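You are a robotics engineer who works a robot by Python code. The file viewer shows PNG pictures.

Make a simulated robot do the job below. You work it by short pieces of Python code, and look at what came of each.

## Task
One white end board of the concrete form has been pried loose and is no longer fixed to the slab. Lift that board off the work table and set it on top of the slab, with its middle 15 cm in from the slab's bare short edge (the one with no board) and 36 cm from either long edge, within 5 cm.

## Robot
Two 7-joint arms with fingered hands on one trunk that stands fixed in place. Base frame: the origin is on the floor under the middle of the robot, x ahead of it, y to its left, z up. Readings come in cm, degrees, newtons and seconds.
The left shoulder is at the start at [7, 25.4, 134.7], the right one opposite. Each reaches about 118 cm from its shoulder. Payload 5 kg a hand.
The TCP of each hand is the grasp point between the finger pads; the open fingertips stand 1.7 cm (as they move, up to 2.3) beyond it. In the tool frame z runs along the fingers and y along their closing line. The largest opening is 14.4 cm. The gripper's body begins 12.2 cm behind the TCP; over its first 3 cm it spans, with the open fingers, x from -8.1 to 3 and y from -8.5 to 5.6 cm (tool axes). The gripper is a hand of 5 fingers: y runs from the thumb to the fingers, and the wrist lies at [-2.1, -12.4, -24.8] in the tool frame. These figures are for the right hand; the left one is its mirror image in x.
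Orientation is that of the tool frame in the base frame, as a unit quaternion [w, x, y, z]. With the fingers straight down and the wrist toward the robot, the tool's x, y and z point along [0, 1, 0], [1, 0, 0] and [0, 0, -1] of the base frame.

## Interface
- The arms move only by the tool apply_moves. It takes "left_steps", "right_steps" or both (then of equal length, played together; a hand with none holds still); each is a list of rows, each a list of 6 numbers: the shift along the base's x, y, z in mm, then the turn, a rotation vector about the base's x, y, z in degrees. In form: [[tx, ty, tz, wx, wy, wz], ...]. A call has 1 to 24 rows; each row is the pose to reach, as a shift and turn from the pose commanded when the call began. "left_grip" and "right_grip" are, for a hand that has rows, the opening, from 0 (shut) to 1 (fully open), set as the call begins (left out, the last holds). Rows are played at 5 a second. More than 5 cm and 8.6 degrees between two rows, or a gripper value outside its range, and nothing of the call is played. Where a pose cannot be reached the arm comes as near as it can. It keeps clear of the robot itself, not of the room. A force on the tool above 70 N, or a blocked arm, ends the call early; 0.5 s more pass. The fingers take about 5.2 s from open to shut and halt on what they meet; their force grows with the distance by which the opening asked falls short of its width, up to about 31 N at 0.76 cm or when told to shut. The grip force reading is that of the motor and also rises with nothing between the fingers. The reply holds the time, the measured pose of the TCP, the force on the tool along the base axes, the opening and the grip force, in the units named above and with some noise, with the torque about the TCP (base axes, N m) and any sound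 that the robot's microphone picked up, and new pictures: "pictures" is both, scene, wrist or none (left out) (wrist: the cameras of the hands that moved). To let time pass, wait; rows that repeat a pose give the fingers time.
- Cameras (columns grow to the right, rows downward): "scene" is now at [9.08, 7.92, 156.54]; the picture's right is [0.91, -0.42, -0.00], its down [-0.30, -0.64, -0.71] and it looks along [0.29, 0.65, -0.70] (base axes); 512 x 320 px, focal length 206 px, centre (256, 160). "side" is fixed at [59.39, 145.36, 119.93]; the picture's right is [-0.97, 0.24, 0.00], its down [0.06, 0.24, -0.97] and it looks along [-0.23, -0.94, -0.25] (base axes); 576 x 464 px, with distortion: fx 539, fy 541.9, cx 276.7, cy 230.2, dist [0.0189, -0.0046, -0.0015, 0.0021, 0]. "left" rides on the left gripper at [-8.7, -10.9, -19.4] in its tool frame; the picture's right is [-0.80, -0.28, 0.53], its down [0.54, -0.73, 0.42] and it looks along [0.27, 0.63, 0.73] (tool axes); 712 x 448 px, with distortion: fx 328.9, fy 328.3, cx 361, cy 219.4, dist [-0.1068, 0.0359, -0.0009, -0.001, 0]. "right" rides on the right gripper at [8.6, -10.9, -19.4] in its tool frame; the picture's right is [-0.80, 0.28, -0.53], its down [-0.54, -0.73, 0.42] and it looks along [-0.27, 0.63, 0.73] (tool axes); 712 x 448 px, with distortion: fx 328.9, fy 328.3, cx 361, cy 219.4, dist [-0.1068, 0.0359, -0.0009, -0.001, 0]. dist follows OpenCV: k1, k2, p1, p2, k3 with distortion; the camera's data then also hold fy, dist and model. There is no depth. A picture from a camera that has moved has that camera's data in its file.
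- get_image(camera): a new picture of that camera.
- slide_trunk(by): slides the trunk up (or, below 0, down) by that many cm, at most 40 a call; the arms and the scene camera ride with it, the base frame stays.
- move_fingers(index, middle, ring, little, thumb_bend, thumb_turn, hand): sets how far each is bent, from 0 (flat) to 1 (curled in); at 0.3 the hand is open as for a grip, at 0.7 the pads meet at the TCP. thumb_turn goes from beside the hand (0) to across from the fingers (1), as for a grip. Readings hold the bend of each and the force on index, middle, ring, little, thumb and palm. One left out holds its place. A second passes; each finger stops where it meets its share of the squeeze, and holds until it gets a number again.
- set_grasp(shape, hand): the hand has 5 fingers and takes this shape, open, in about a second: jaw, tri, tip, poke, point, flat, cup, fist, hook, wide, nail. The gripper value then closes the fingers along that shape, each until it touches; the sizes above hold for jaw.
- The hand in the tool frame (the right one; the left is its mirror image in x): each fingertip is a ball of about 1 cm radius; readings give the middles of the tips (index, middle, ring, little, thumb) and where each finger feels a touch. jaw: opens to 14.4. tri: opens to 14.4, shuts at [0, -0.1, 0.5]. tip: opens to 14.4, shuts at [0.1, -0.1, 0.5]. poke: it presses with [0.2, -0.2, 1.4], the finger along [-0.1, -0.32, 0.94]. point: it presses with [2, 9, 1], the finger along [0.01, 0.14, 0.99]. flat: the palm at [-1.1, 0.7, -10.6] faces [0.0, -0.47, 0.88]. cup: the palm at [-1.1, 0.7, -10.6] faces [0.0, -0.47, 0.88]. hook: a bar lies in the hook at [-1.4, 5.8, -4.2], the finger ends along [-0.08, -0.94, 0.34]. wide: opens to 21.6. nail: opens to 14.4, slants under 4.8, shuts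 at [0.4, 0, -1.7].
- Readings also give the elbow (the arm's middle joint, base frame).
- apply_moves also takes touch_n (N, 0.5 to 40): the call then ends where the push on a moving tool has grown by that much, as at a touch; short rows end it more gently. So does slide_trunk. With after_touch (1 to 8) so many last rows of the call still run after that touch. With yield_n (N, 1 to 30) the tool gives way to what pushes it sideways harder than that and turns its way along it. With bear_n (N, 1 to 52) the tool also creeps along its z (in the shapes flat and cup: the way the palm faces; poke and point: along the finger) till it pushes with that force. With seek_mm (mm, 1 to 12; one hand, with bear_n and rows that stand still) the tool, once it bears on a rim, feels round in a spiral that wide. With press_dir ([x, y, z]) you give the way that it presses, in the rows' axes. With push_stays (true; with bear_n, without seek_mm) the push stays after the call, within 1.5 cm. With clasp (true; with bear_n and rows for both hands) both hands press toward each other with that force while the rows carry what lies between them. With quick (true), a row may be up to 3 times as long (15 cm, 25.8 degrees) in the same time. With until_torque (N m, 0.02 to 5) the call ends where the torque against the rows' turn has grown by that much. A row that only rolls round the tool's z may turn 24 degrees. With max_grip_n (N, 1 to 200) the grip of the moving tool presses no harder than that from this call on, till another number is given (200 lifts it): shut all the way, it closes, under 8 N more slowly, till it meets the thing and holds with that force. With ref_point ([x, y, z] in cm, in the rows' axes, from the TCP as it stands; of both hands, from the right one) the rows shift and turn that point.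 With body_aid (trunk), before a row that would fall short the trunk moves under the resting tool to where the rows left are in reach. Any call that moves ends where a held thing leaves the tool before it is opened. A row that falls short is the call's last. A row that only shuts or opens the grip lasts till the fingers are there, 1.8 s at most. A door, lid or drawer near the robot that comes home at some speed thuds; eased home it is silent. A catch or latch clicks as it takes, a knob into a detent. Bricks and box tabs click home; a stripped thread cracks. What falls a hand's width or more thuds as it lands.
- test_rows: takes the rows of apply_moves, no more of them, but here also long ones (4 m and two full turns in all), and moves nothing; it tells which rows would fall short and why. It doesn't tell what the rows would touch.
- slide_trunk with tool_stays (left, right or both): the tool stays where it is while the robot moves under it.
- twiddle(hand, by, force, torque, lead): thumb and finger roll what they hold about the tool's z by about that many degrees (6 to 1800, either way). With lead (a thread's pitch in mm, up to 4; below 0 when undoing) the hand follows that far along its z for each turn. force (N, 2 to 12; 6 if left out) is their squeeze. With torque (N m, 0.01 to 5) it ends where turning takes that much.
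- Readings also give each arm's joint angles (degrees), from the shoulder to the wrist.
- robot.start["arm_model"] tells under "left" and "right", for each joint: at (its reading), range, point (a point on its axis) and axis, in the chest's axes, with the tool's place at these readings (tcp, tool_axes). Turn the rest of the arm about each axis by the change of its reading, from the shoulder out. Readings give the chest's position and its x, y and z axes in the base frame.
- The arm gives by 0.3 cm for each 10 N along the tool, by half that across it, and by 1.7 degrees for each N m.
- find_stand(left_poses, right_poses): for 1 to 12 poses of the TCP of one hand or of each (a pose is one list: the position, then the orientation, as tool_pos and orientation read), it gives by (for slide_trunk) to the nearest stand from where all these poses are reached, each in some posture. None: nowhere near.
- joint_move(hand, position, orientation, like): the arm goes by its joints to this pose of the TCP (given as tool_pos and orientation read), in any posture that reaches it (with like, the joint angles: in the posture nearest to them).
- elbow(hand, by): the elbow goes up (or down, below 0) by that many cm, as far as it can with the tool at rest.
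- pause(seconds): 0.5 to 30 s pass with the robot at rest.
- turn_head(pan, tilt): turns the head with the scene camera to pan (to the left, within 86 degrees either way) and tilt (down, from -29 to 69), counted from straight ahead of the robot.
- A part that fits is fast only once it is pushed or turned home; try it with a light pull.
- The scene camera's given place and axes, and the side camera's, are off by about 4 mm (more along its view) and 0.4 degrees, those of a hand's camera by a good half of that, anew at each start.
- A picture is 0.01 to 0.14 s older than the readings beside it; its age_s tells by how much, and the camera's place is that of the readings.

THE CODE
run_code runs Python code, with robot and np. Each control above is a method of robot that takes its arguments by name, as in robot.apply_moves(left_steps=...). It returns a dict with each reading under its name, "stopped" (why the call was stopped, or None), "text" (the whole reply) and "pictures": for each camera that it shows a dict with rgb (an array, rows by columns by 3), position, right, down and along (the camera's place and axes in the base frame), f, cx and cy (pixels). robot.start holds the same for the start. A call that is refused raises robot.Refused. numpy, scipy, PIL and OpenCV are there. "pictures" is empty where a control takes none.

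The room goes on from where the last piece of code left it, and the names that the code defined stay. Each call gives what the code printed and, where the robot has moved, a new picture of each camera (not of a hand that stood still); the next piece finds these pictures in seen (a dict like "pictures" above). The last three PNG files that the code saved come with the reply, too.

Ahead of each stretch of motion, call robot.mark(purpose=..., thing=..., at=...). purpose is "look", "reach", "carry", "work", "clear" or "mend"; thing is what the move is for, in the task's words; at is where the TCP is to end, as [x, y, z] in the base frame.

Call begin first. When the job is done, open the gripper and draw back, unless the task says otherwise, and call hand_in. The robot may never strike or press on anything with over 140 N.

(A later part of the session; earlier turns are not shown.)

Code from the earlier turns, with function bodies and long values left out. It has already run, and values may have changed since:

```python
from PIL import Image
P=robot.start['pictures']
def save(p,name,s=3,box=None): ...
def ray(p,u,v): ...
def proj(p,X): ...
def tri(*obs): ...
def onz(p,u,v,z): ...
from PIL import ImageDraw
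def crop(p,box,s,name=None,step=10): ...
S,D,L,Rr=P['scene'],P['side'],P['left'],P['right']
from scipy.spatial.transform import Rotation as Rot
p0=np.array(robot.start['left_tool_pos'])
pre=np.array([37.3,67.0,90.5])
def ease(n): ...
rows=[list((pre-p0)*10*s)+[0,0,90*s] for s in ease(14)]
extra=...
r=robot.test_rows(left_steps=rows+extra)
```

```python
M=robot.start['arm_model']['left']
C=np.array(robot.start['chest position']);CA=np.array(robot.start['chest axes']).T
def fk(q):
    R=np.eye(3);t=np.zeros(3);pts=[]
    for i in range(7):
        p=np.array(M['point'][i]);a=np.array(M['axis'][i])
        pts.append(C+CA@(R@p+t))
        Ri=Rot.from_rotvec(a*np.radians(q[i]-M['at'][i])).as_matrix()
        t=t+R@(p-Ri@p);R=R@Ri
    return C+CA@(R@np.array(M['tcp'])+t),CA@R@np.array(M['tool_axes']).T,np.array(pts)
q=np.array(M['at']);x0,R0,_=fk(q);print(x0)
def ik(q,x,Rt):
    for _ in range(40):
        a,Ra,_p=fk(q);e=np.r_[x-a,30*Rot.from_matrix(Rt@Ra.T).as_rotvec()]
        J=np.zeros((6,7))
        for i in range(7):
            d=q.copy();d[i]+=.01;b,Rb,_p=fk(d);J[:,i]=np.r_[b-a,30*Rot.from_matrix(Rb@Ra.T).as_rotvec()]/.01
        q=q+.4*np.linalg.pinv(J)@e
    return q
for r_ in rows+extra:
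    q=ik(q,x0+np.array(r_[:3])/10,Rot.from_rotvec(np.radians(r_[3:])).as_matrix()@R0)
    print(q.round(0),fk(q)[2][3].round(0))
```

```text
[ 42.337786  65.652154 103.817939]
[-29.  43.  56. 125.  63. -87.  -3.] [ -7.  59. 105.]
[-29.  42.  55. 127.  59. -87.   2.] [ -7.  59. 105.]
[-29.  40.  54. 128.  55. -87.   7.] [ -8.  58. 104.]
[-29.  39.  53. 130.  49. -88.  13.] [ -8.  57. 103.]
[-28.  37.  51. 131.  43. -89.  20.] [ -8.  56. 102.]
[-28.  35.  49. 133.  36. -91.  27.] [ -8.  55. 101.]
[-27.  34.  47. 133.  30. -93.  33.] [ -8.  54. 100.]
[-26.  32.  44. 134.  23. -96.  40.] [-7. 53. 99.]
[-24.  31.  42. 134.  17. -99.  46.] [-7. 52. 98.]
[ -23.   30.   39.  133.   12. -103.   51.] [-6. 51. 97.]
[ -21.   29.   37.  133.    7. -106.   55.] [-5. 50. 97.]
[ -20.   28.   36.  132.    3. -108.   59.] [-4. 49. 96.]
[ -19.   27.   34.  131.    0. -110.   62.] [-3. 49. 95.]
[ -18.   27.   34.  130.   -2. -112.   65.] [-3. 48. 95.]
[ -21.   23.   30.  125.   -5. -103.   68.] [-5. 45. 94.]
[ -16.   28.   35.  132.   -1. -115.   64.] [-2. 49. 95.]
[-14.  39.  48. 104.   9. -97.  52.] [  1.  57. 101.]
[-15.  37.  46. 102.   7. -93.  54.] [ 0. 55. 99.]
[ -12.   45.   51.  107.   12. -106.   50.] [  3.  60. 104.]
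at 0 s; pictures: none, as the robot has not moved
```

```python
def ony(p,u,v,y):
    o,r=ray(p,u,v);return (o+r*(y-o[1])/r[1]).round(1)
print('goggle bottom',onz(D,537,280,80),onz(D,490,277,80),onz(D,478,280,80))
for y in (45,48,51): print(y,ony(D,500,240,y),ony(D,474,258,y),ony(D,555,262,y))
print('elbow px',proj(D,robot.start['left_elbow']))
for uv in [(562,170),(515,208),(476,175),(520,128)]: print(ony(D,*uv,60)-robot.start['left_elbow'])
for up in (0,8,12,16):
    q=np.array(M['at']);print('up',up)
    n=len(rows)
    for i,r_ in enumerate(rows+extra):
        s=ease(n)[i] if i<n else 1
        q=ik(q,x0+np.array(r_[:3])/10-[0,0,up*s],Rot.from_rotvec(np.radians(r_[3:])).as_matrix()@R0)
        if i in(4,8) or i>=n-1: print('  ',q.round(0),(fk(q)[2][3]+[0,0,up]).round(0))
crop(D,(440,100,576,320),5,'a.png')
```

```text
goggle bottom [-21.44  50.82  80.  ] [-12.8   46.76  80.  ] [-9.12 47.86 80.  ]
45 [-15.6  45.   87.8] [-9.6 45.  84.1] [-30.6  45.   81.5]
48 [-13.4  48.   88.7] [-7.5 48.  85.1] [-27.9  48.   82.7]
51 [-11.1  51.   89.7] [-5.5 51.  86.2] [-25.2  51.   83.8]
elbow px [[515.97714003 168.25164805]]
[-9.8   0.02 -0.63]
[-0.7   0.02 -7.43]
[ 8.1   0.02 -0.93]
[0.2  0.02 7.17]
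up 0
   [-28.  37.  51. 131.  43. -89.  20.] [ -8.  56. 102.]
   [-24.  31.  42. 134.  17. -99.  46.] [-7. 52. 98.]
   [ -18.   27.   34.  130.   -2. -112.   65.] [-3. 48. 95.]
   [ -21.   23.   30.  125.   -5. -103.   68.] [-5. 45. 94.]
   [ -16.   28.   35.  132.   -1. -115.   64.] [-2. 49. 95.]
   [-14.  39.  48. 104.   9. -97.  52.] [  1.  57. 101.]
   [-15.  37.  46. 102.   7. -93.  54.] [ 0. 55. 99.]
   [ -12.   45.   51.  107.   12. -106.   50.] [  3.  60. 104.]
up 8
   [-29.  35.  49. 130.  40. -86.  19.] [ -9.  54. 109.]
   [-24.  25.  39. 131.  12. -93.  43.] [ -7.  47. 104.]
   [ -17.   18.   33.  124.  -10. -101.   62.] [ -3.  41. 100.]
   [-19.  15.  30. 118. -12. -92.  65.] [-5. 39. 99.]
   [ -17.   19.   34.  126.   -9. -104.   60.] [ -3.  42. 100.]
   [-12.  33.  46. 100.   3. -89.  51.] [  1.  53. 105.]
   [-12.  31.  45.  96.   2. -85.  52.] [  1.  51. 104.]
   [-11.  37.  49. 105.   6. -99.  49.] [  3.  56. 107.]
up 12
   [-29.  34.  48. 130.  39. -85.  18.] [ -9.  53. 113.]
   [-24.  23.  38. 129.  10. -90.  41.] [ -8.  45. 107.]
   [-17.  14.  33. 121. -13. -95.  61.] [ -3.  38. 103.]
   [-18.  11.  31. 113. -15. -86.  64.] [ -4.  36. 103.]
   [-16.  15.  34. 123. -12. -99.  59.] [ -3.  39. 103.]
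   [-11.  30.  46.  97.   1. -85.  50.] [  2.  51. 108.]
   [-11.  28.  44.  93.  -1. -80.  52.] [  2.  50. 107.]
   [-10.  34.  48. 103.   4. -95.  48.] [  3.  54. 110.]
up 16
   [-29.  32.  48. 129.  38. -84.  17.] [ -9.  53. 116.]
   [-24.  20.  37. 127.   7. -86.  40.] [ -8.  43. 110.]
   [-16.  10.  33. 117. -15. -90.  60.] [ -3.  35. 106.]
   [-17.   8.  32. 109. -18. -81.  63.] [ -3.  34. 106.]
   [-16.  11.  34. 119. -15. -93.  58.] [ -3.  36. 106.]
   [-10.  27.  45.  93.  -2. -80.  50.] [  2.  49. 111.]
   [-10.  26.  44.  89.  -3. -76.  51.] [  3.  48. 110.]
   [ -9.  31.  48. 100.   1. -90.  47.] [  3.  52. 112.]
at 0 s; pictures: a.png
```

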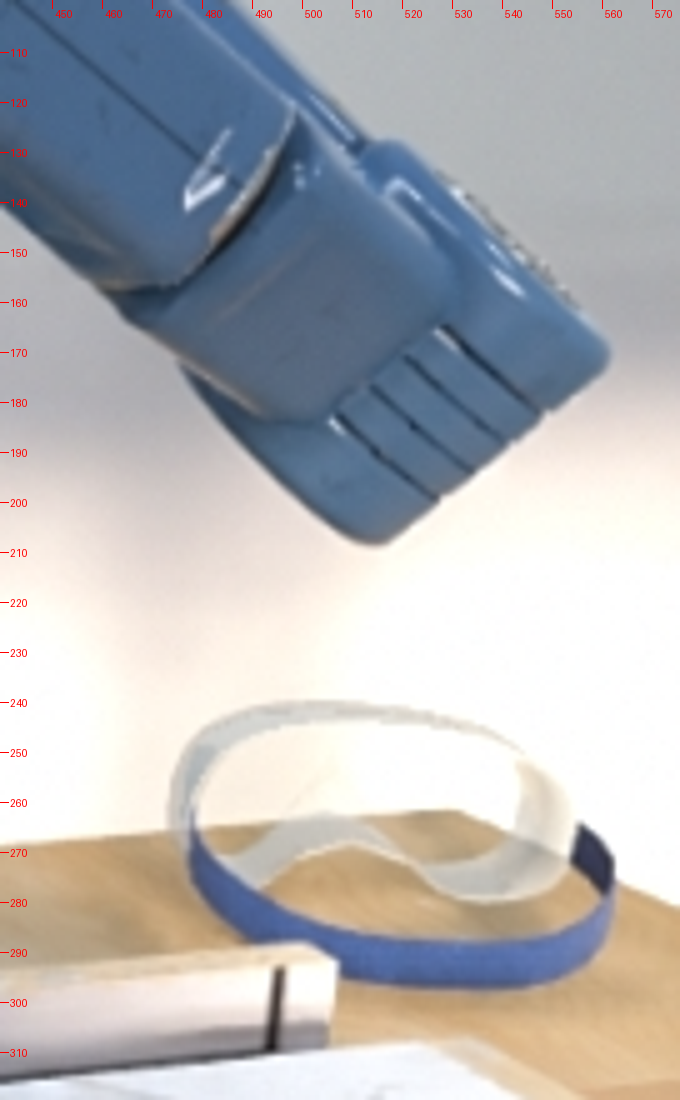

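```python
def show(r):
    for k in ('stopped','time','left_tool_pos','left_orientation','left_wrist_force','left_wrist_torque','left_width','left_grasp_force','left_finger forces','left_fingertips','left_joint angles','left_elbow','chest position'):
        print(k,r.get(k))
    for l in r['text'].split('\n'):
        if 'sound' in l or 'touch' in l: print(l)
robot.mark(purpose='reach',thing='loose white end board',at=[37.3,67.0,83.2])
r=robot.slide_trunk(by=10,tool_stays='left');show(r)
p0=np.array(r['left_tool_pos'])
rows=[list((pre-p0)*10*s)+[0,0,90*s] for s in ease(14)]
t=robot.test_rows(left_steps=rows);print(t['text'])
if r['stopped'] is None and 'every row' in t['text']:
    r=robot.apply_moves(left_steps=rows,left_grip=0.4);show(r)
```

```text
stopped None
time 2.2
left_tool_pos [42.73, 65.91, 103.36]
left_orientation [0.0, 0.707, 0.707, -0.001]
left_wrist_force [-0.5, 0.2, -0.3]
left_wrist_torque [0.0, -0.04, 0.02]
left_width 14.36
left_grasp_force 0.0
left_finger forces [0.0, 0.0, 0.0, 0.0, 0.0, 0.0]
left_fingertips [[-0.89, 8.12, 0.55], [1.55, 8.19, 0.64], [3.88, 8.29, 0.01], [6.05, 8.05, -2.66], [-0.01, -8.3, 0.32]]
left_joint angles [-29.9, 37.7, 49.1, 120.5, 60.6, -78.1, -12.1]
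left_elbow [-8.56, 56.02, 112.44]
chest position [0.53, 0.36, 144.45]
every row is in reach
left fingertips at the last pose, as now bent (base frame): [[38.2, 75.0, 90.2], [35.7, 75.1, 90.1], [33.4, 75.2, 90.7], [31.2, 74.9, 93.3], [37.3, 58.6, 90.4]]
stopped None
time 5.6
left_tool_pos [37.37, 67.07, 90.51]
left_orientation [0.001, 0.0, 1.0, 0.001]
left_wrist_force [0.2, 0.1, -0.1]
left_wrist_torque [0.01, 0.0, 0.01]
left_width 5.77
left_grasp_force 0.1
left_finger forces [0.0, 0.0, 0.0, 0.1, 0.0, 0.0]
left_fingertips [[-0.81, 3.93, 0.61], [1.62, 3.91, 0.55], [3.93, 4.0, -0.02], [5.96, 4.29, -1.73], [0.06, -3.89, 0.4]]
left_joint angles [-15.7, 13.0, 34.4, 122.5, -12.8, -97.0, 58.1]
left_elbow [-2.43, 37.75, 100.7]
chest position [0.62, 0.09, 144.72]
at 6 s; pictures: scene, right, left, side
```

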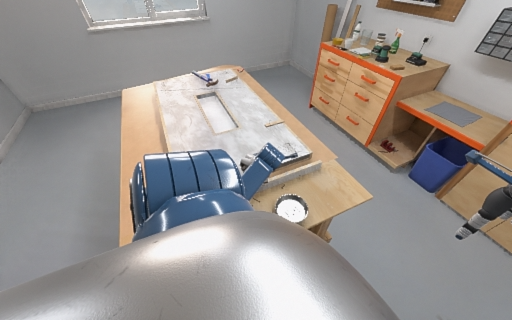

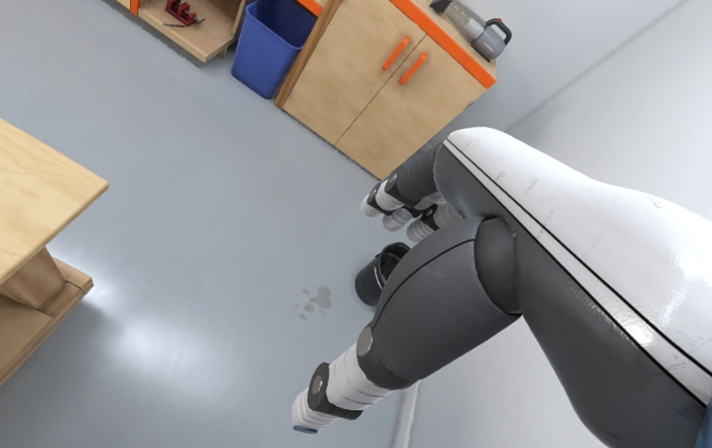

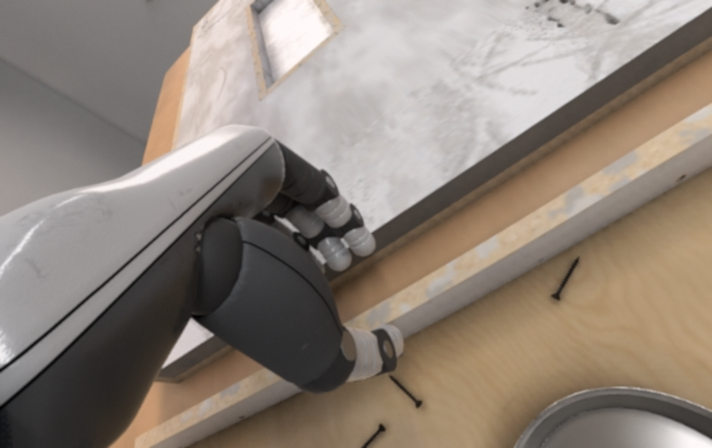

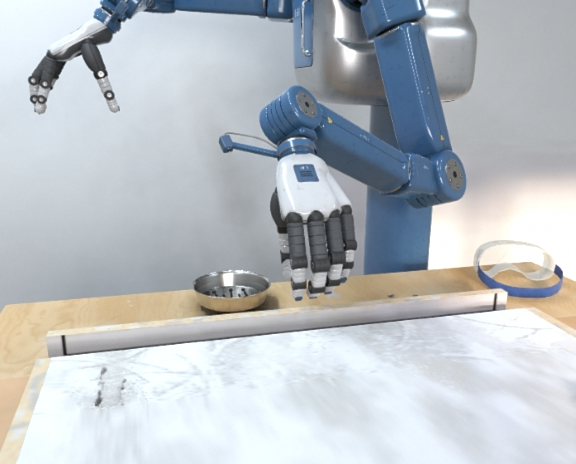

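```python
def overlay(p,segs,name,s=2):
    im=Image.fromarray(p['rgb']);im=im.resize((im.width*s,im.height*s),Image.BICUBIC);d=ImageDraw.Draw(im)
    for a,b,c in segs:
        pts=proj(p,np.linspace(a,b,40));d.line([((u+.5)*s,(v+.5)*s) for u,v in pts],fill=c,width=1)
    im.save(name)
segs=[([-1,66,85.6],[75.1,66,85.6],'red'),([-1,67.9,85.6],[75.1,67.9,85.6],'red'),([-1,66,85.6],[-1,67.9,85.6],'red'),([-1,66,80],[75.1,66,80],'blue'),([1.1,74.8,85.6],[73.3,74.8,85.6],'green'),([1.1,74.8,85.6],[1.1,200,85.6],'green'),([-1,89.8,85.6],[75,89.8,85.6],'magenta')]
overlay(seen['left'],segs,'a.png');overlay(seen['scene'],segs,'b.png',3)
print(tri((seen['left'],136,436),(D,507.5,291.7)))
```

```text
(array([-0.77, 68.35, 85.74]), [0.01, 0.01])
at 6 s; pictures: a.png, b.png
```

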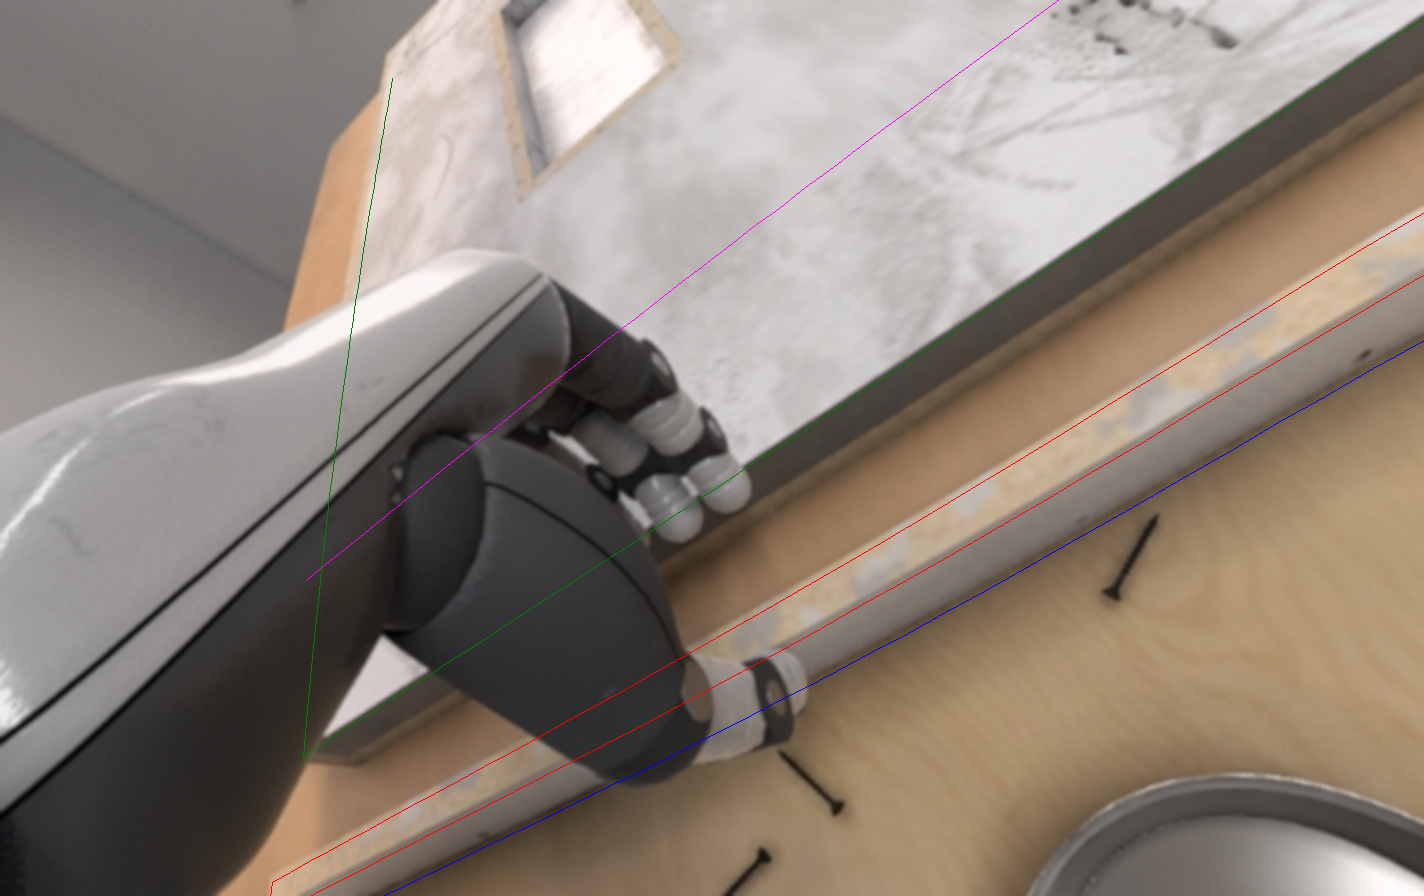

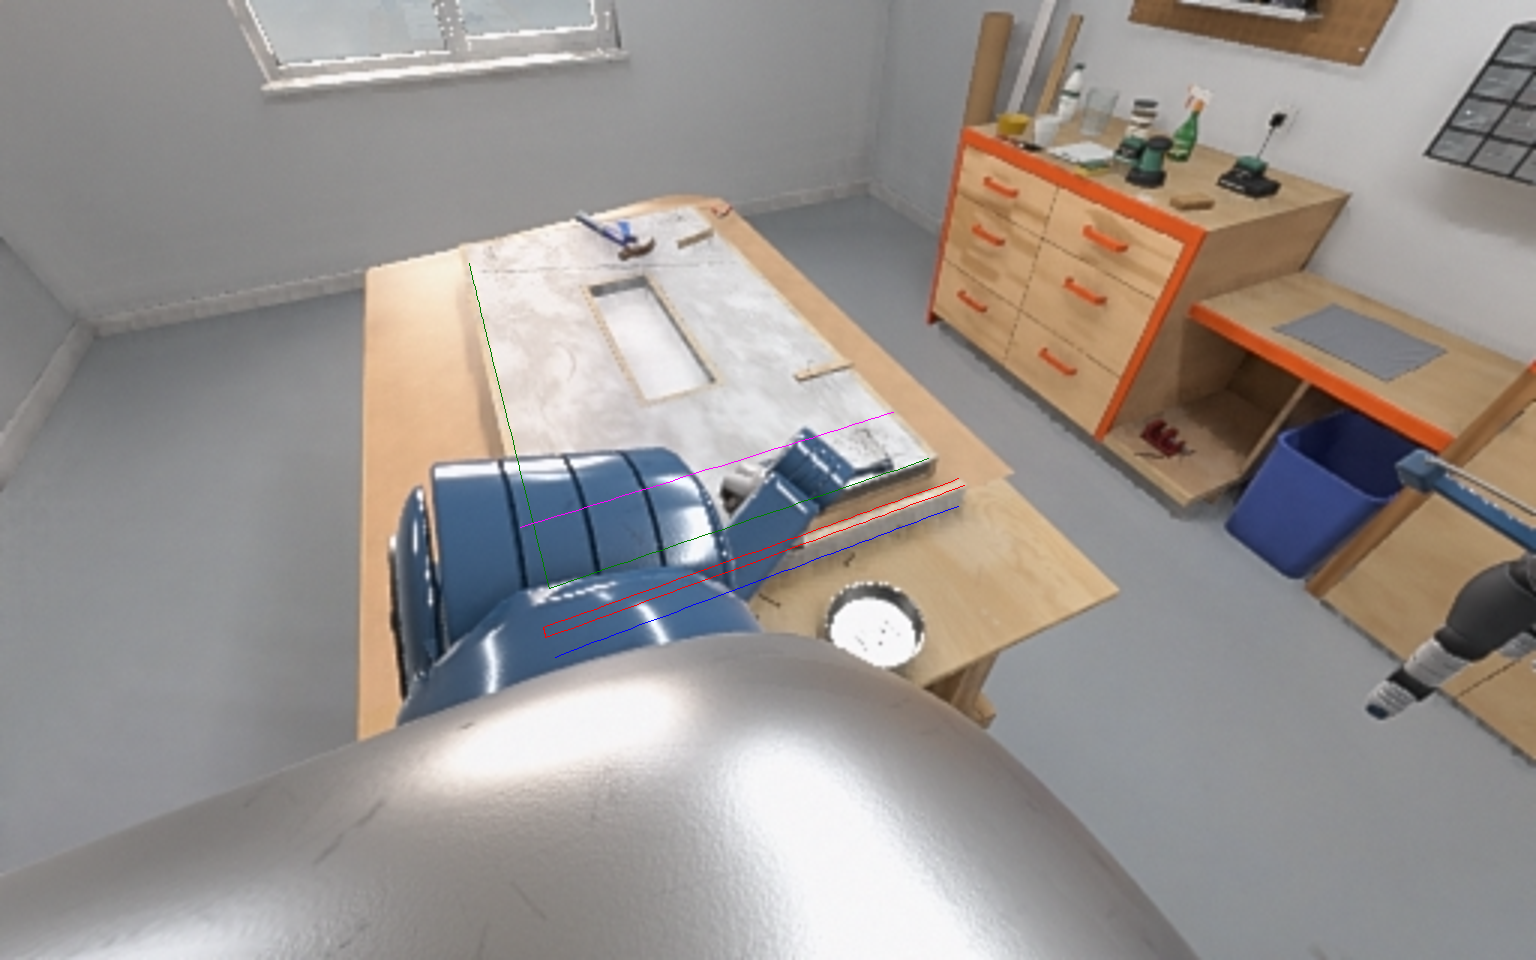

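```python
robot.mark(purpose='reach',thing='loose white end board',at=[37.3,67.05,83.2])
d=(np.array([37.3,67.05,83.2])-np.array(r['left_tool_pos']))*10
r=robot.apply_moves(left_steps=[list(d*s)+[0,0,0] for s in ease(6)],left_grip=0.32);show(r)
if r['stopped'] is None and np.linalg.norm(r['left_wrist_force'])<3:
    r=robot.apply_moves(left_steps=[[0]*6],left_grip=0.0);show(r);print(r['text'])
```

```text
stopped None
time 7.3
left_tool_pos [37.27, 67.04, 83.37]
left_orientation [0.0, 0.001, 1.0, 0.0]
left_wrist_force [-0.1, 0.2, 0.3]
left_wrist_torque [-0.02, -0.01, -0.01]
left_width 4.59
left_grasp_force 0.1
left_finger forces [0.1, 0.0, 0.1, 0.0, 0.0, 0.0]
left_fingertips [[-0.85, 3.34, 0.62], [1.61, 3.32, 0.55], [3.94, 3.42, -0.01], [6.19, 3.64, -1.66], [0.04, -3.38, 0.4]]
left_joint angles [-19.0, 13.5, 30.4, 115.5, -12.8, -89.0, 65.2]
left_elbow [-5.1, 37.89, 101.28]
chest position [0.6, 0.11, 144.76]
stopped None
time 10.2
left_tool_pos [37.17, 66.87, 83.19]
left_orientation [0.001, 0.005, 1.0, -0.001]
left_wrist_force [-0.6, -0.7, -2.1]
left_wrist_torque [0.03, -0.09, -0.19]
left_width 1.24
left_grasp_force 30.8
left_finger forces [16.1, 6.8, 2.9, 2.6, 29.0, 0.0]
left_fingertips [[-0.94, 1.55, 0.65], [1.46, 1.72, 0.47], [3.9, 1.69, -0.06], [6.14, 1.47, -1.73], [-0.14, -1.76, 0.37]]
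left_joint angles [-19.3, 13.4, 30.5, 115.7, -12.5, -88.6, 65.0]
left_elbow [-4.9, 37.9, 101.23]
chest position [0.64, 0.14, 144.74]
left_touch: [[-0.94, 0.81, 0.62], [1.53, 0.92, 0.5], [3.87, 0.82, 0.0], [6.13, 0.71, -1.67], [-0.18, -0.97, 0.4]]
time: 10.2
left_tool_pos: [37.17, 66.87, 83.19]
left_orientation: [0.001, 0.005, 1.0, -0.001]
left_wrist_force: [-0.6, -0.7, -2.1]
left_mean force: [0.4, 0.33, 0.02]
left_wrist_torque: [0.03, -0.09, -0.19]
left_width: 1.24
left_grasp_force: 30.8
left_shape: jaw
left_bend: [0.67, 0.67, 0.67, 0.69, 0.66, 1.0]
left_finger forces: [16.1, 6.8, 2.9, 2.6, 29.0, 0.0]
left_fingertips: [[-0.94, 1.55, 0.65], [1.46, 1.72, 0.47], [3.9, 1.69, -0.06], [6.14, 1.47, -1.73], [-0.14, -1.76, 0.37]]
left_touch: [[-0.94, 0.81, 0.62], [1.53, 0.92, 0.5], [3.87, 0.82, 0.0], [6.13, 0.71, -1.67], [-0.18, -0.97, 0.4]]
left_joint angles: [-19.3, 13.4, 30.5, 115.7, -12.5, -88.6, 65.0]
left_elbow: [-4.9, 37.9, 101.23]
right_tool_pos: [74.42, 8.63, 115.71]
right_orientation: [0.0, 0.707, 0.707, 0.0]
right_wrist_force: [-0.5, -0.4, 0.7]
right_mean force: [-0.06, 0.12, -0.17]
right_wrist_torque: [0.02, -0.03, -0.01]
right_width: 14.35
right_grasp_force: 0.0
right_shape: jaw
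right_bend: [0.3, 0.3, 0.3, 0.3, 0.3, 0.97]
right_finger forces: [0.0, 0.0, 0.0, 0.0, 0.0, 0.0]
right_fingertips: [[0.94, 8.06, 0.44], [-1.64, 8.19, 0.53], [-3.91, 8.26, -0.05], [-6.03, 8.07, -2.6], [0.05, -8.33, 0.23]]
right_joint angles: [94.4, 16.9, -100.0, 100.4, -125.1, 78.3, -90.0]
right_elbow: [52.81, -35.66, 147.73]
left joints allow a turn about the tool's z of: [100.0, -190.0]
trunk travel left (down, up): [-54.5, 39.5]
chest position: [0.64, 0.14, 144.74]
chest axes: [[1.0, 0.0, -0.0043], [0.0, 1.0, -0.0021], [0.0043, 0.0021, 1.0]]
head pan, tilt: [65.4, 44.6]
at 10 s; pictures: scene, left, side
```

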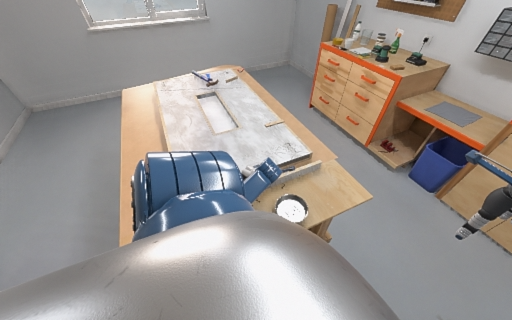

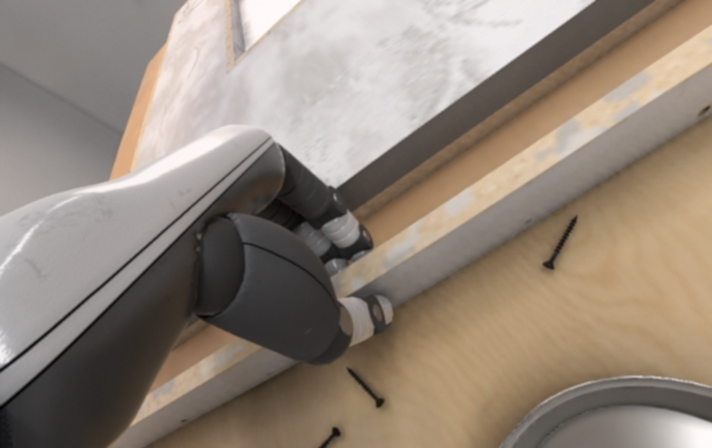

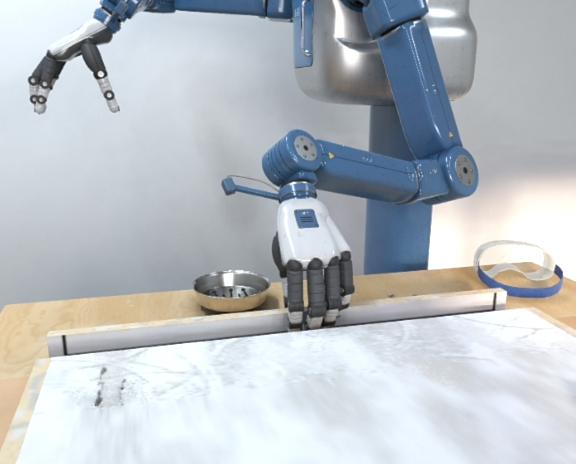

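```python
G=dict(seen)
robot.mark(purpose='carry',thing='loose white end board',at=[37.3,89.9,88.8])
r=robot.apply_moves(left_steps=[[0,10*s**3,100*s,0,0,0] for s in ease(8)]);show(r)
```

```text
stopped None
time 12.3
left_tool_pos [37.24, 67.91, 93.42]
left_orientation [0.0, 0.0, 1.0, 0.0]
left_wrist_force [0.5, 0.0, -5.7]
left_wrist_torque [-0.05, -0.03, -0.01]
left_width 1.16
left_grasp_force 31.1
left_finger forces [19.7, 6.0, 1.9, 0.7, 28.4, 0.0]
left_fingertips [[-0.95, 1.67, 0.63], [1.46, 1.72, 0.47], [3.92, 1.55, -0.13], [5.98, 1.34, -1.83], [-0.21, -1.72, 0.37]]
left_joint angles [-16.9, 17.5, 34.4, 124.2, -8.9, -100.8, 60.1]
left_elbow [-3.11, 41.58, 102.1]
chest position [0.74, 0.39, 144.74]
left_touch: [[-0.98, 1.02, 0.65], [1.55, 0.99, 0.56], [3.78, 0.63, -0.12], [5.94, 0.6, -1.75], [-0.05, -0.9, 0.52]]
at 12 s; pictures: scene, left, side
```

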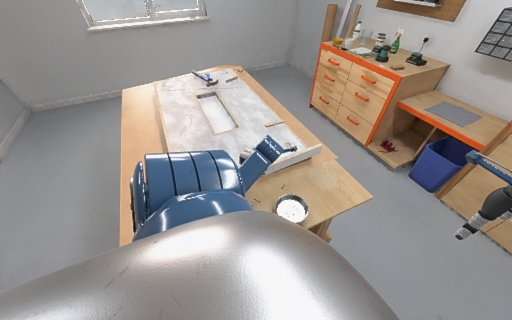

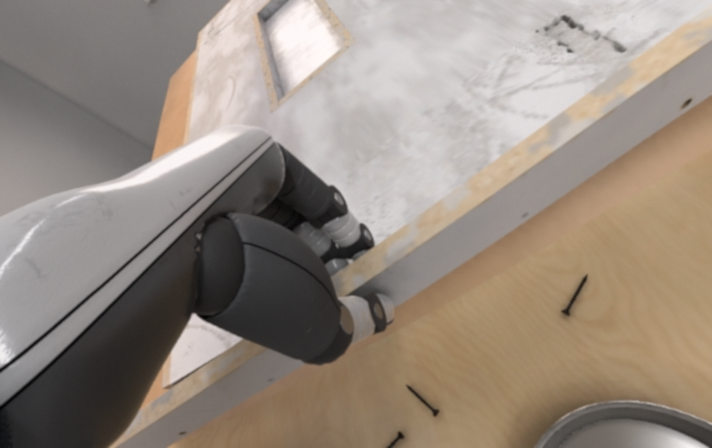

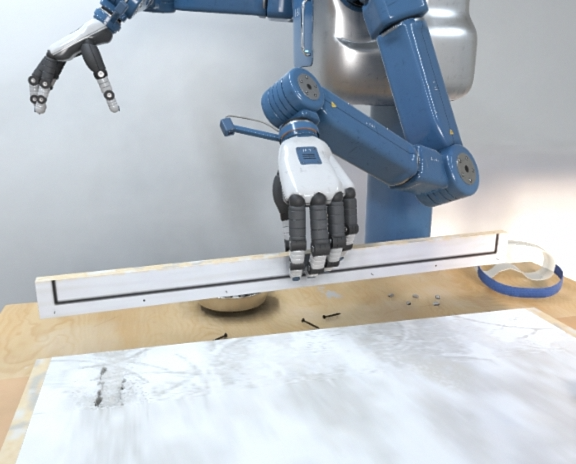

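```python
a=crop(seen['side'],(15,250,105,340),8); b=crop(seen['side'],(450,205,540,295),8)
im=Image.new('RGB',(a.width*2,a.height)); im.paste(a,(0,0)); im.paste(b,(a.width,0)); im.save('a.png')
crop(seen['left'],(380,0,712,320),4,'b.png',20)
a=crop(seen['left'],(90,320,290,448),5); b=crop(seen['scene'],(265,125,345,205),8)
im=Image.new('RGB',(a.width+b.width,a.height)); im.paste(a,(0,0)); im.paste(b,(a.width,0)); im.save('c.png')
```

```text
at 12 s; pictures: a.png, b.png, c.png
```

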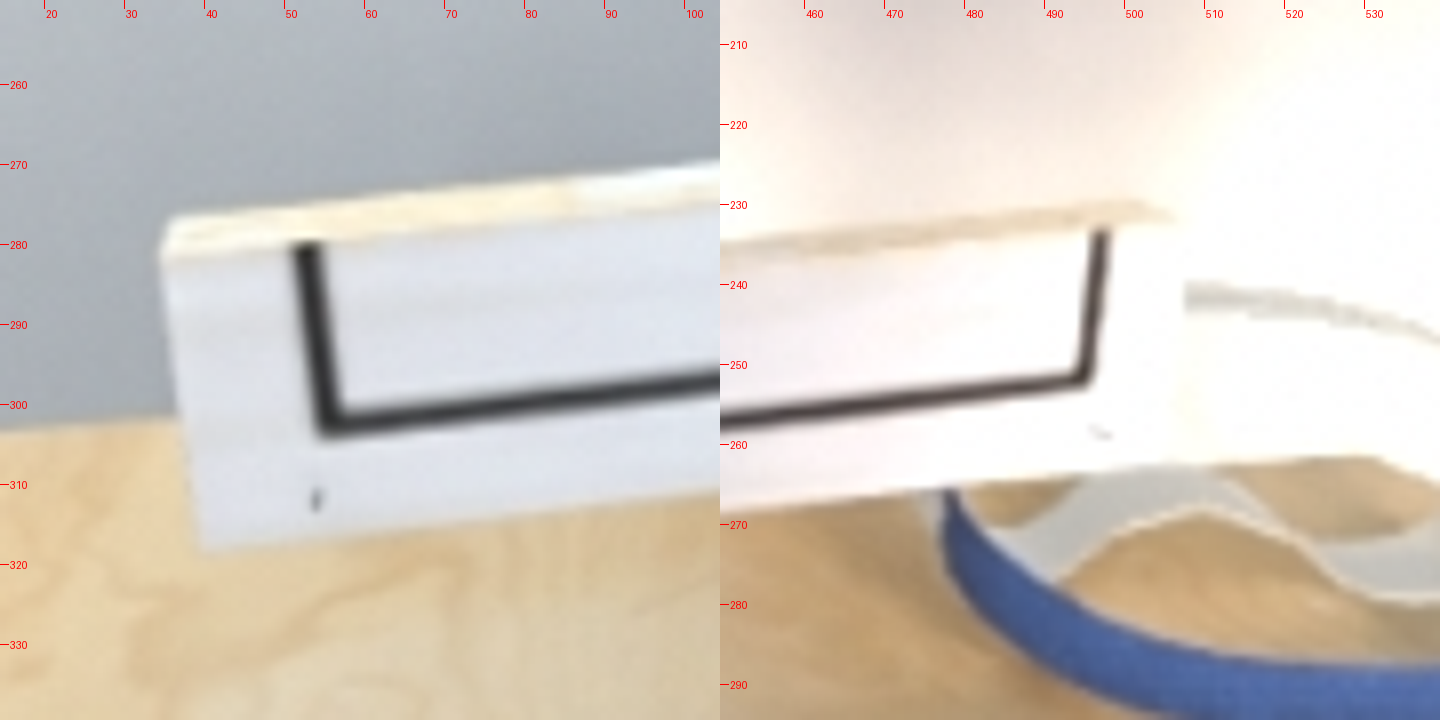

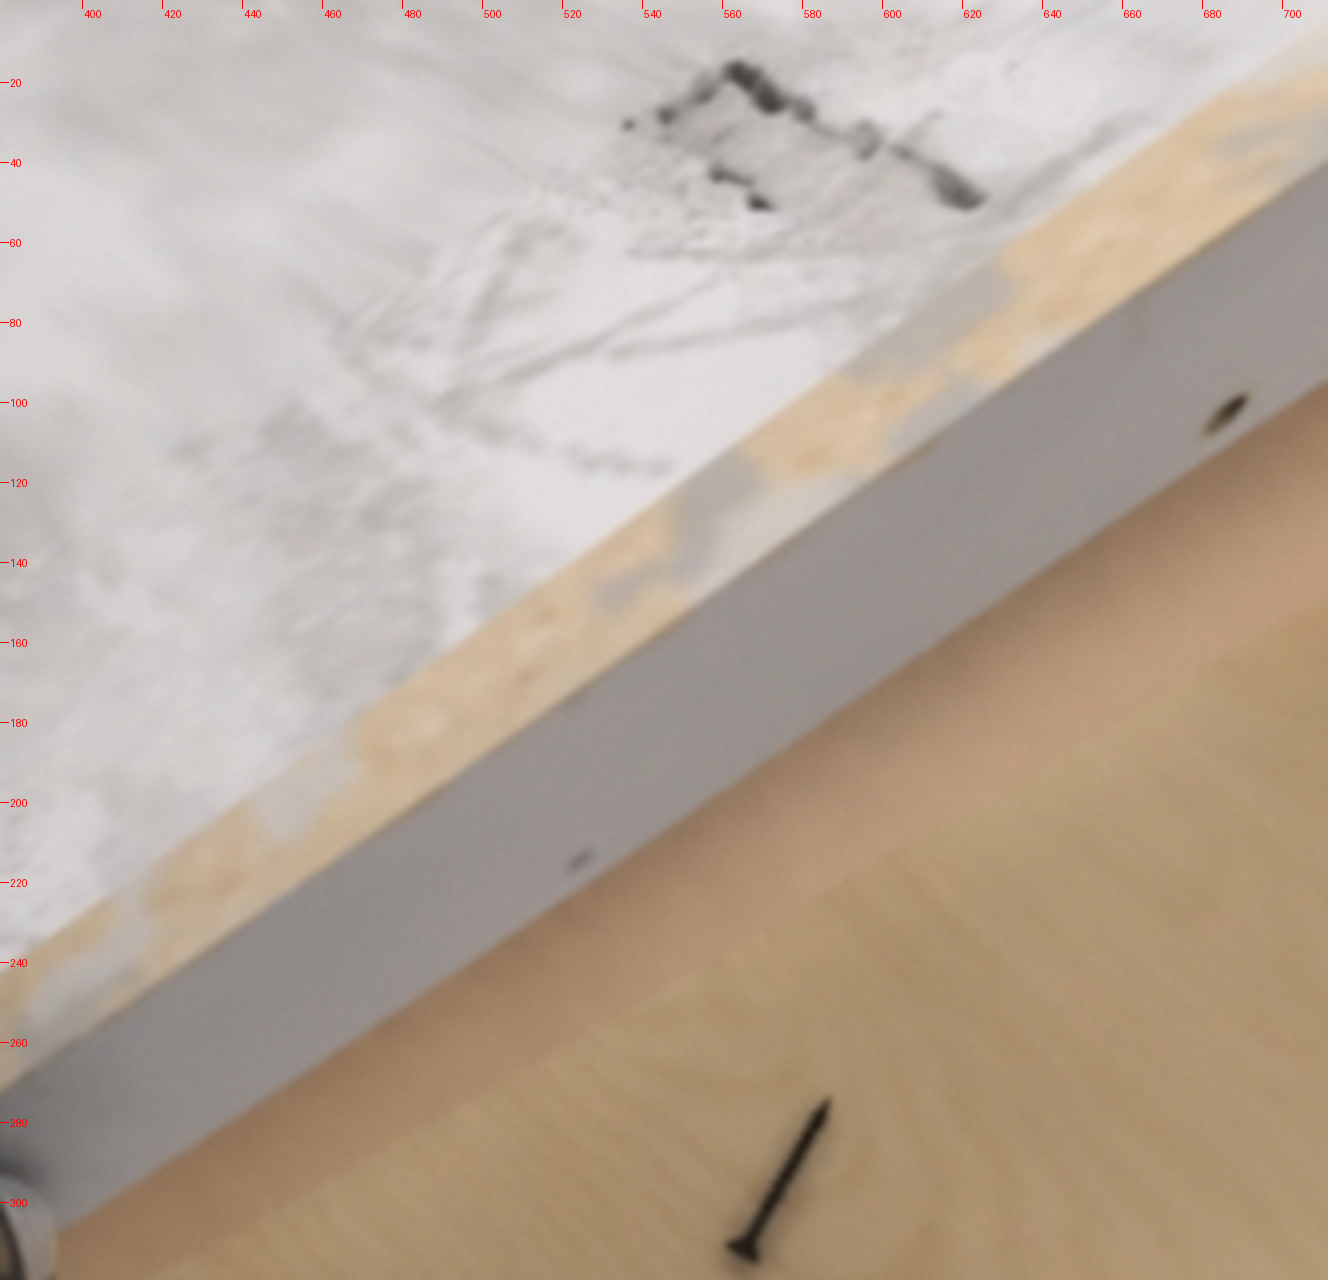

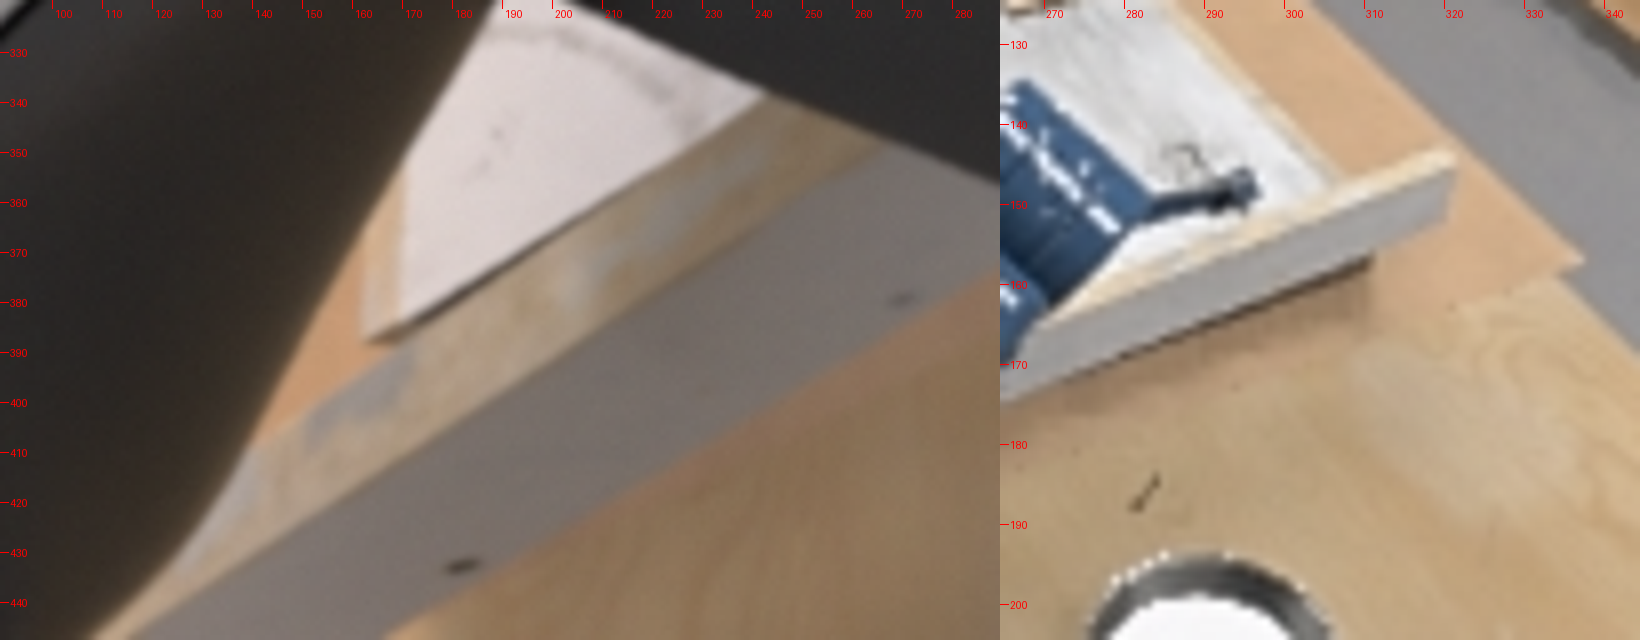

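```python
from scipy.optimize import least_squares
def fit(pts,edges,c0):
    def res(v):
        c=v[:3];R=Rot.from_rotvec(np.radians(v[3:6])).as_matrix();h=np.array([38,v[6],v[7]]);o=[]
        for p,s,uv in pts:
            o+=list((proj(p,c+R@(h*s))[0]-uv)/p['f']*np.linalg.norm(c-p['position'])/0.35)
        for p,s,uv in edges:
            O,rr=ray(p,*uv);n=np.cross(rr,R[:,0]);n/=np.linalg.norm(n)
            o.append(n@(c+R@(h*np.r_[0,s])-O)/0.15)
        o+=[(v[6]-.95)/.03,(v[7]-2.85)/.05]
        return o
    s=least_squares(res,np.r_[c0,0,0,0,.95,2.85]);return s.x.round(2),np.round(s.fun,1)
d_,l_,s_=seen['side'],seen['left'],seen['scene']
pts=[(d_,[1,1,1],(34.3,282)),(d_,[1,-1,1],(36,277)),(d_,[1,1,-1],(39.6,318.5)),(d_,[-1,-1,1],(502,229.2)),(d_,[-1,1,-1],(505.3,262.7)),(s_,[1,1,1],(319.5,142.7)),(s_,[1,-1,1],(321.7,145)),(s_,[1,-1,-1],(320,151.8))]
edges=[(l_,[1,1],(380,243)),(l_,[1,1],(545,125)),(l_,[1,1],(680,26)),(l_,[1,1],(142,408)),(l_,[1,1],(242,338)),
(l_,[-1,1],(380,272.5)),(l_,[-1,1],(553,151)),(l_,[-1,1],(711,40)),(l_,[-1,1],(116,447)),(l_,[-1,1],(267,349)),
(l_,[-1,-1],(396,306)),(l_,[-1,-1],(711,95)),(l_,[-1,-1],(167,447)),(l_,[-1,-1],(289,373))]
print(fit(pts,edges,[37,68,93]))
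```

```text
(array([37.12, 68.02, 92.83,  0.83,  0.66,  3.33,  0.94,  2.82]), array([-0.4, -0.9, -0.4, -0.6, -0.5,  0.4, -0.5,  0. ,  0. ,  0.2, -0.6,
       -0.1, -0.4, -0.4, -1.5,  0.9, -0.3, -0.3,  0.2, -0.1,  0.3,  0. ,
        0.4,  0.3, -0.1, -0.4,  0.3,  0.2, -0.2,  0.1, -0.2, -0.5]))
at 12 s; pictures: none, as the robot has not moved
```

```python
robot.mark(purpose='carry',thing='loose white end board',at=[37.3,89.7,89.0])
rows=[[1*s,218*s,-29*s**4,-0.6*s,-0.6*s,-3.3*s] for s in ease(12)]
r=robot.apply_moves(left_steps=rows);show(r)
if r['stopped'] is None and r['left_wrist_force'][2]<-4:
    r=robot.apply_moves(left_steps=[[0,0,-2.0*i,0,0,0] for i in range(1,12)],touch_n=4.5);show(r)
```

```text
stopped None
time 15.2
left_tool_pos [37.18, 89.65, 90.35]
left_orientation [0.004, 0.028, 1.0, -0.006]
left_wrist_force [0.2, -0.1, -5.6]
left_wrist_torque [0.0, -0.02, -0.01]
left_width 1.2
left_grasp_force 30.7
left_finger forces [19.1, 6.7, 3.1, 0.5, 29.4, 0.0]
left_fingertips [[-0.72, 1.79, 0.56], [1.54, 1.53, 0.51], [3.88, 1.47, 0.03], [5.98, 1.34, -1.83], [0.0, -1.68, 0.41]]
left_joint angles [-13.4, 30.7, 45.7, 96.6, 4.8, -82.5, 49.4]
left_elbow [0.33, 51.2, 106.27]
chest position [0.62, 0.41, 144.69]
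left_touch: [[-0.76, 1.01, 0.62], [1.45, 0.9, 0.37], [3.96, 0.7, 0.01], [5.89, 0.64, -1.92], [0.0, -0.85, 0.41]]
stopped stopped in row 11 (left hand): the force on the tool changed by as much as was asked; the commanded pose now lies on the row's line, as far along as the tool got
time 17.9
left_tool_pos [37.24, 89.75, 88.7]
left_orientation [0.002, 0.027, 1.0, -0.007]
left_wrist_force [-0.5, -0.5, -2.6]
left_wrist_torque [0.02, 0.01, 0.04]
left_width 1.16
left_grasp_force 30.9
left_finger forces [19.4, 6.7, 2.4, 0.1, 28.5, 0.0]
left_fingertips [[-0.72, 1.79, 0.56], [1.61, 1.63, 0.55], [3.88, 1.47, 0.03], [6.04, 1.43, -1.69], [0.0, -1.68, 0.41]]
left_joint angles [-13.1, 30.1, 45.1, 95.0, 3.9, -80.8, 49.7]
left_elbow [0.28, 51.25, 106.29]
chest position [0.62, 0.4, 144.69]
left_touch: [[-0.85, 1.03, 0.62], [1.52, 0.82, 0.51], [3.82, 0.65, -0.02], -, [0.15, -0.98, 0.44]]
at 18 s; pictures: scene, left, side
```

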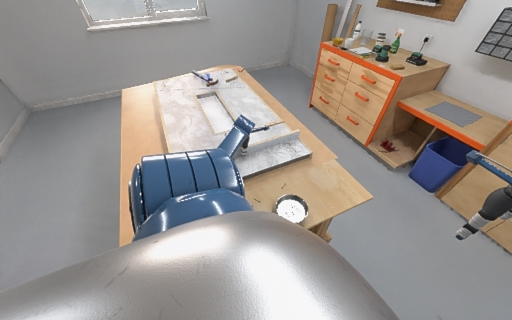

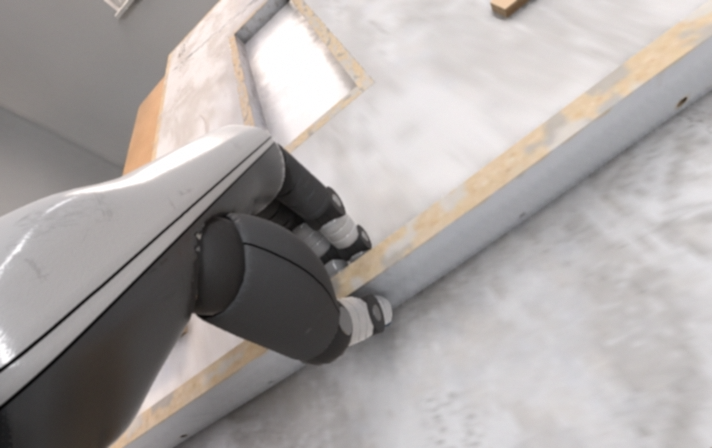

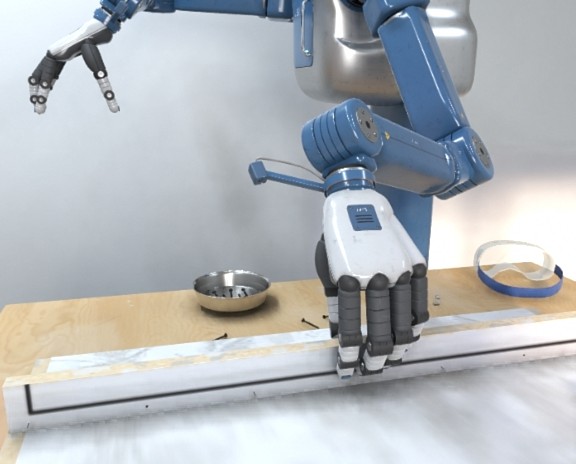

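```python
def box(c,h=(38,.94,2.82),yaw=0):
    c=np.array(c);h=np.array(h);o=[];R=Rot.from_euler('z',yaw,degrees=True).as_matrix()
    for sy,sz,col in((1,1,'red'),(-1,1,'red'),(-1,-1,'blue'),(1,-1,'green')):
        o.append((c+R@(h*[-1,sy,sz]),c+R@(h*[1,sy,sz]),col))
    o+=[(c+R@(h*[1,1,1]),c+R@(h*[1,1,-1]),'red'),(c+R@(h*[1,1,1]),c+R@(h*[1,-1,1]),'red')]
    return o
overlay(seen['left'],box([37.15,89.85,88.3]),'a.png');overlay(seen['side'],box([37.15,89.85,88.3]),'b.png',3)
crop(seen['side'],(0,300,576,464),3,'c.png',20)
```

```text
at 18 s; pictures: a.png, b.png, c.png
```

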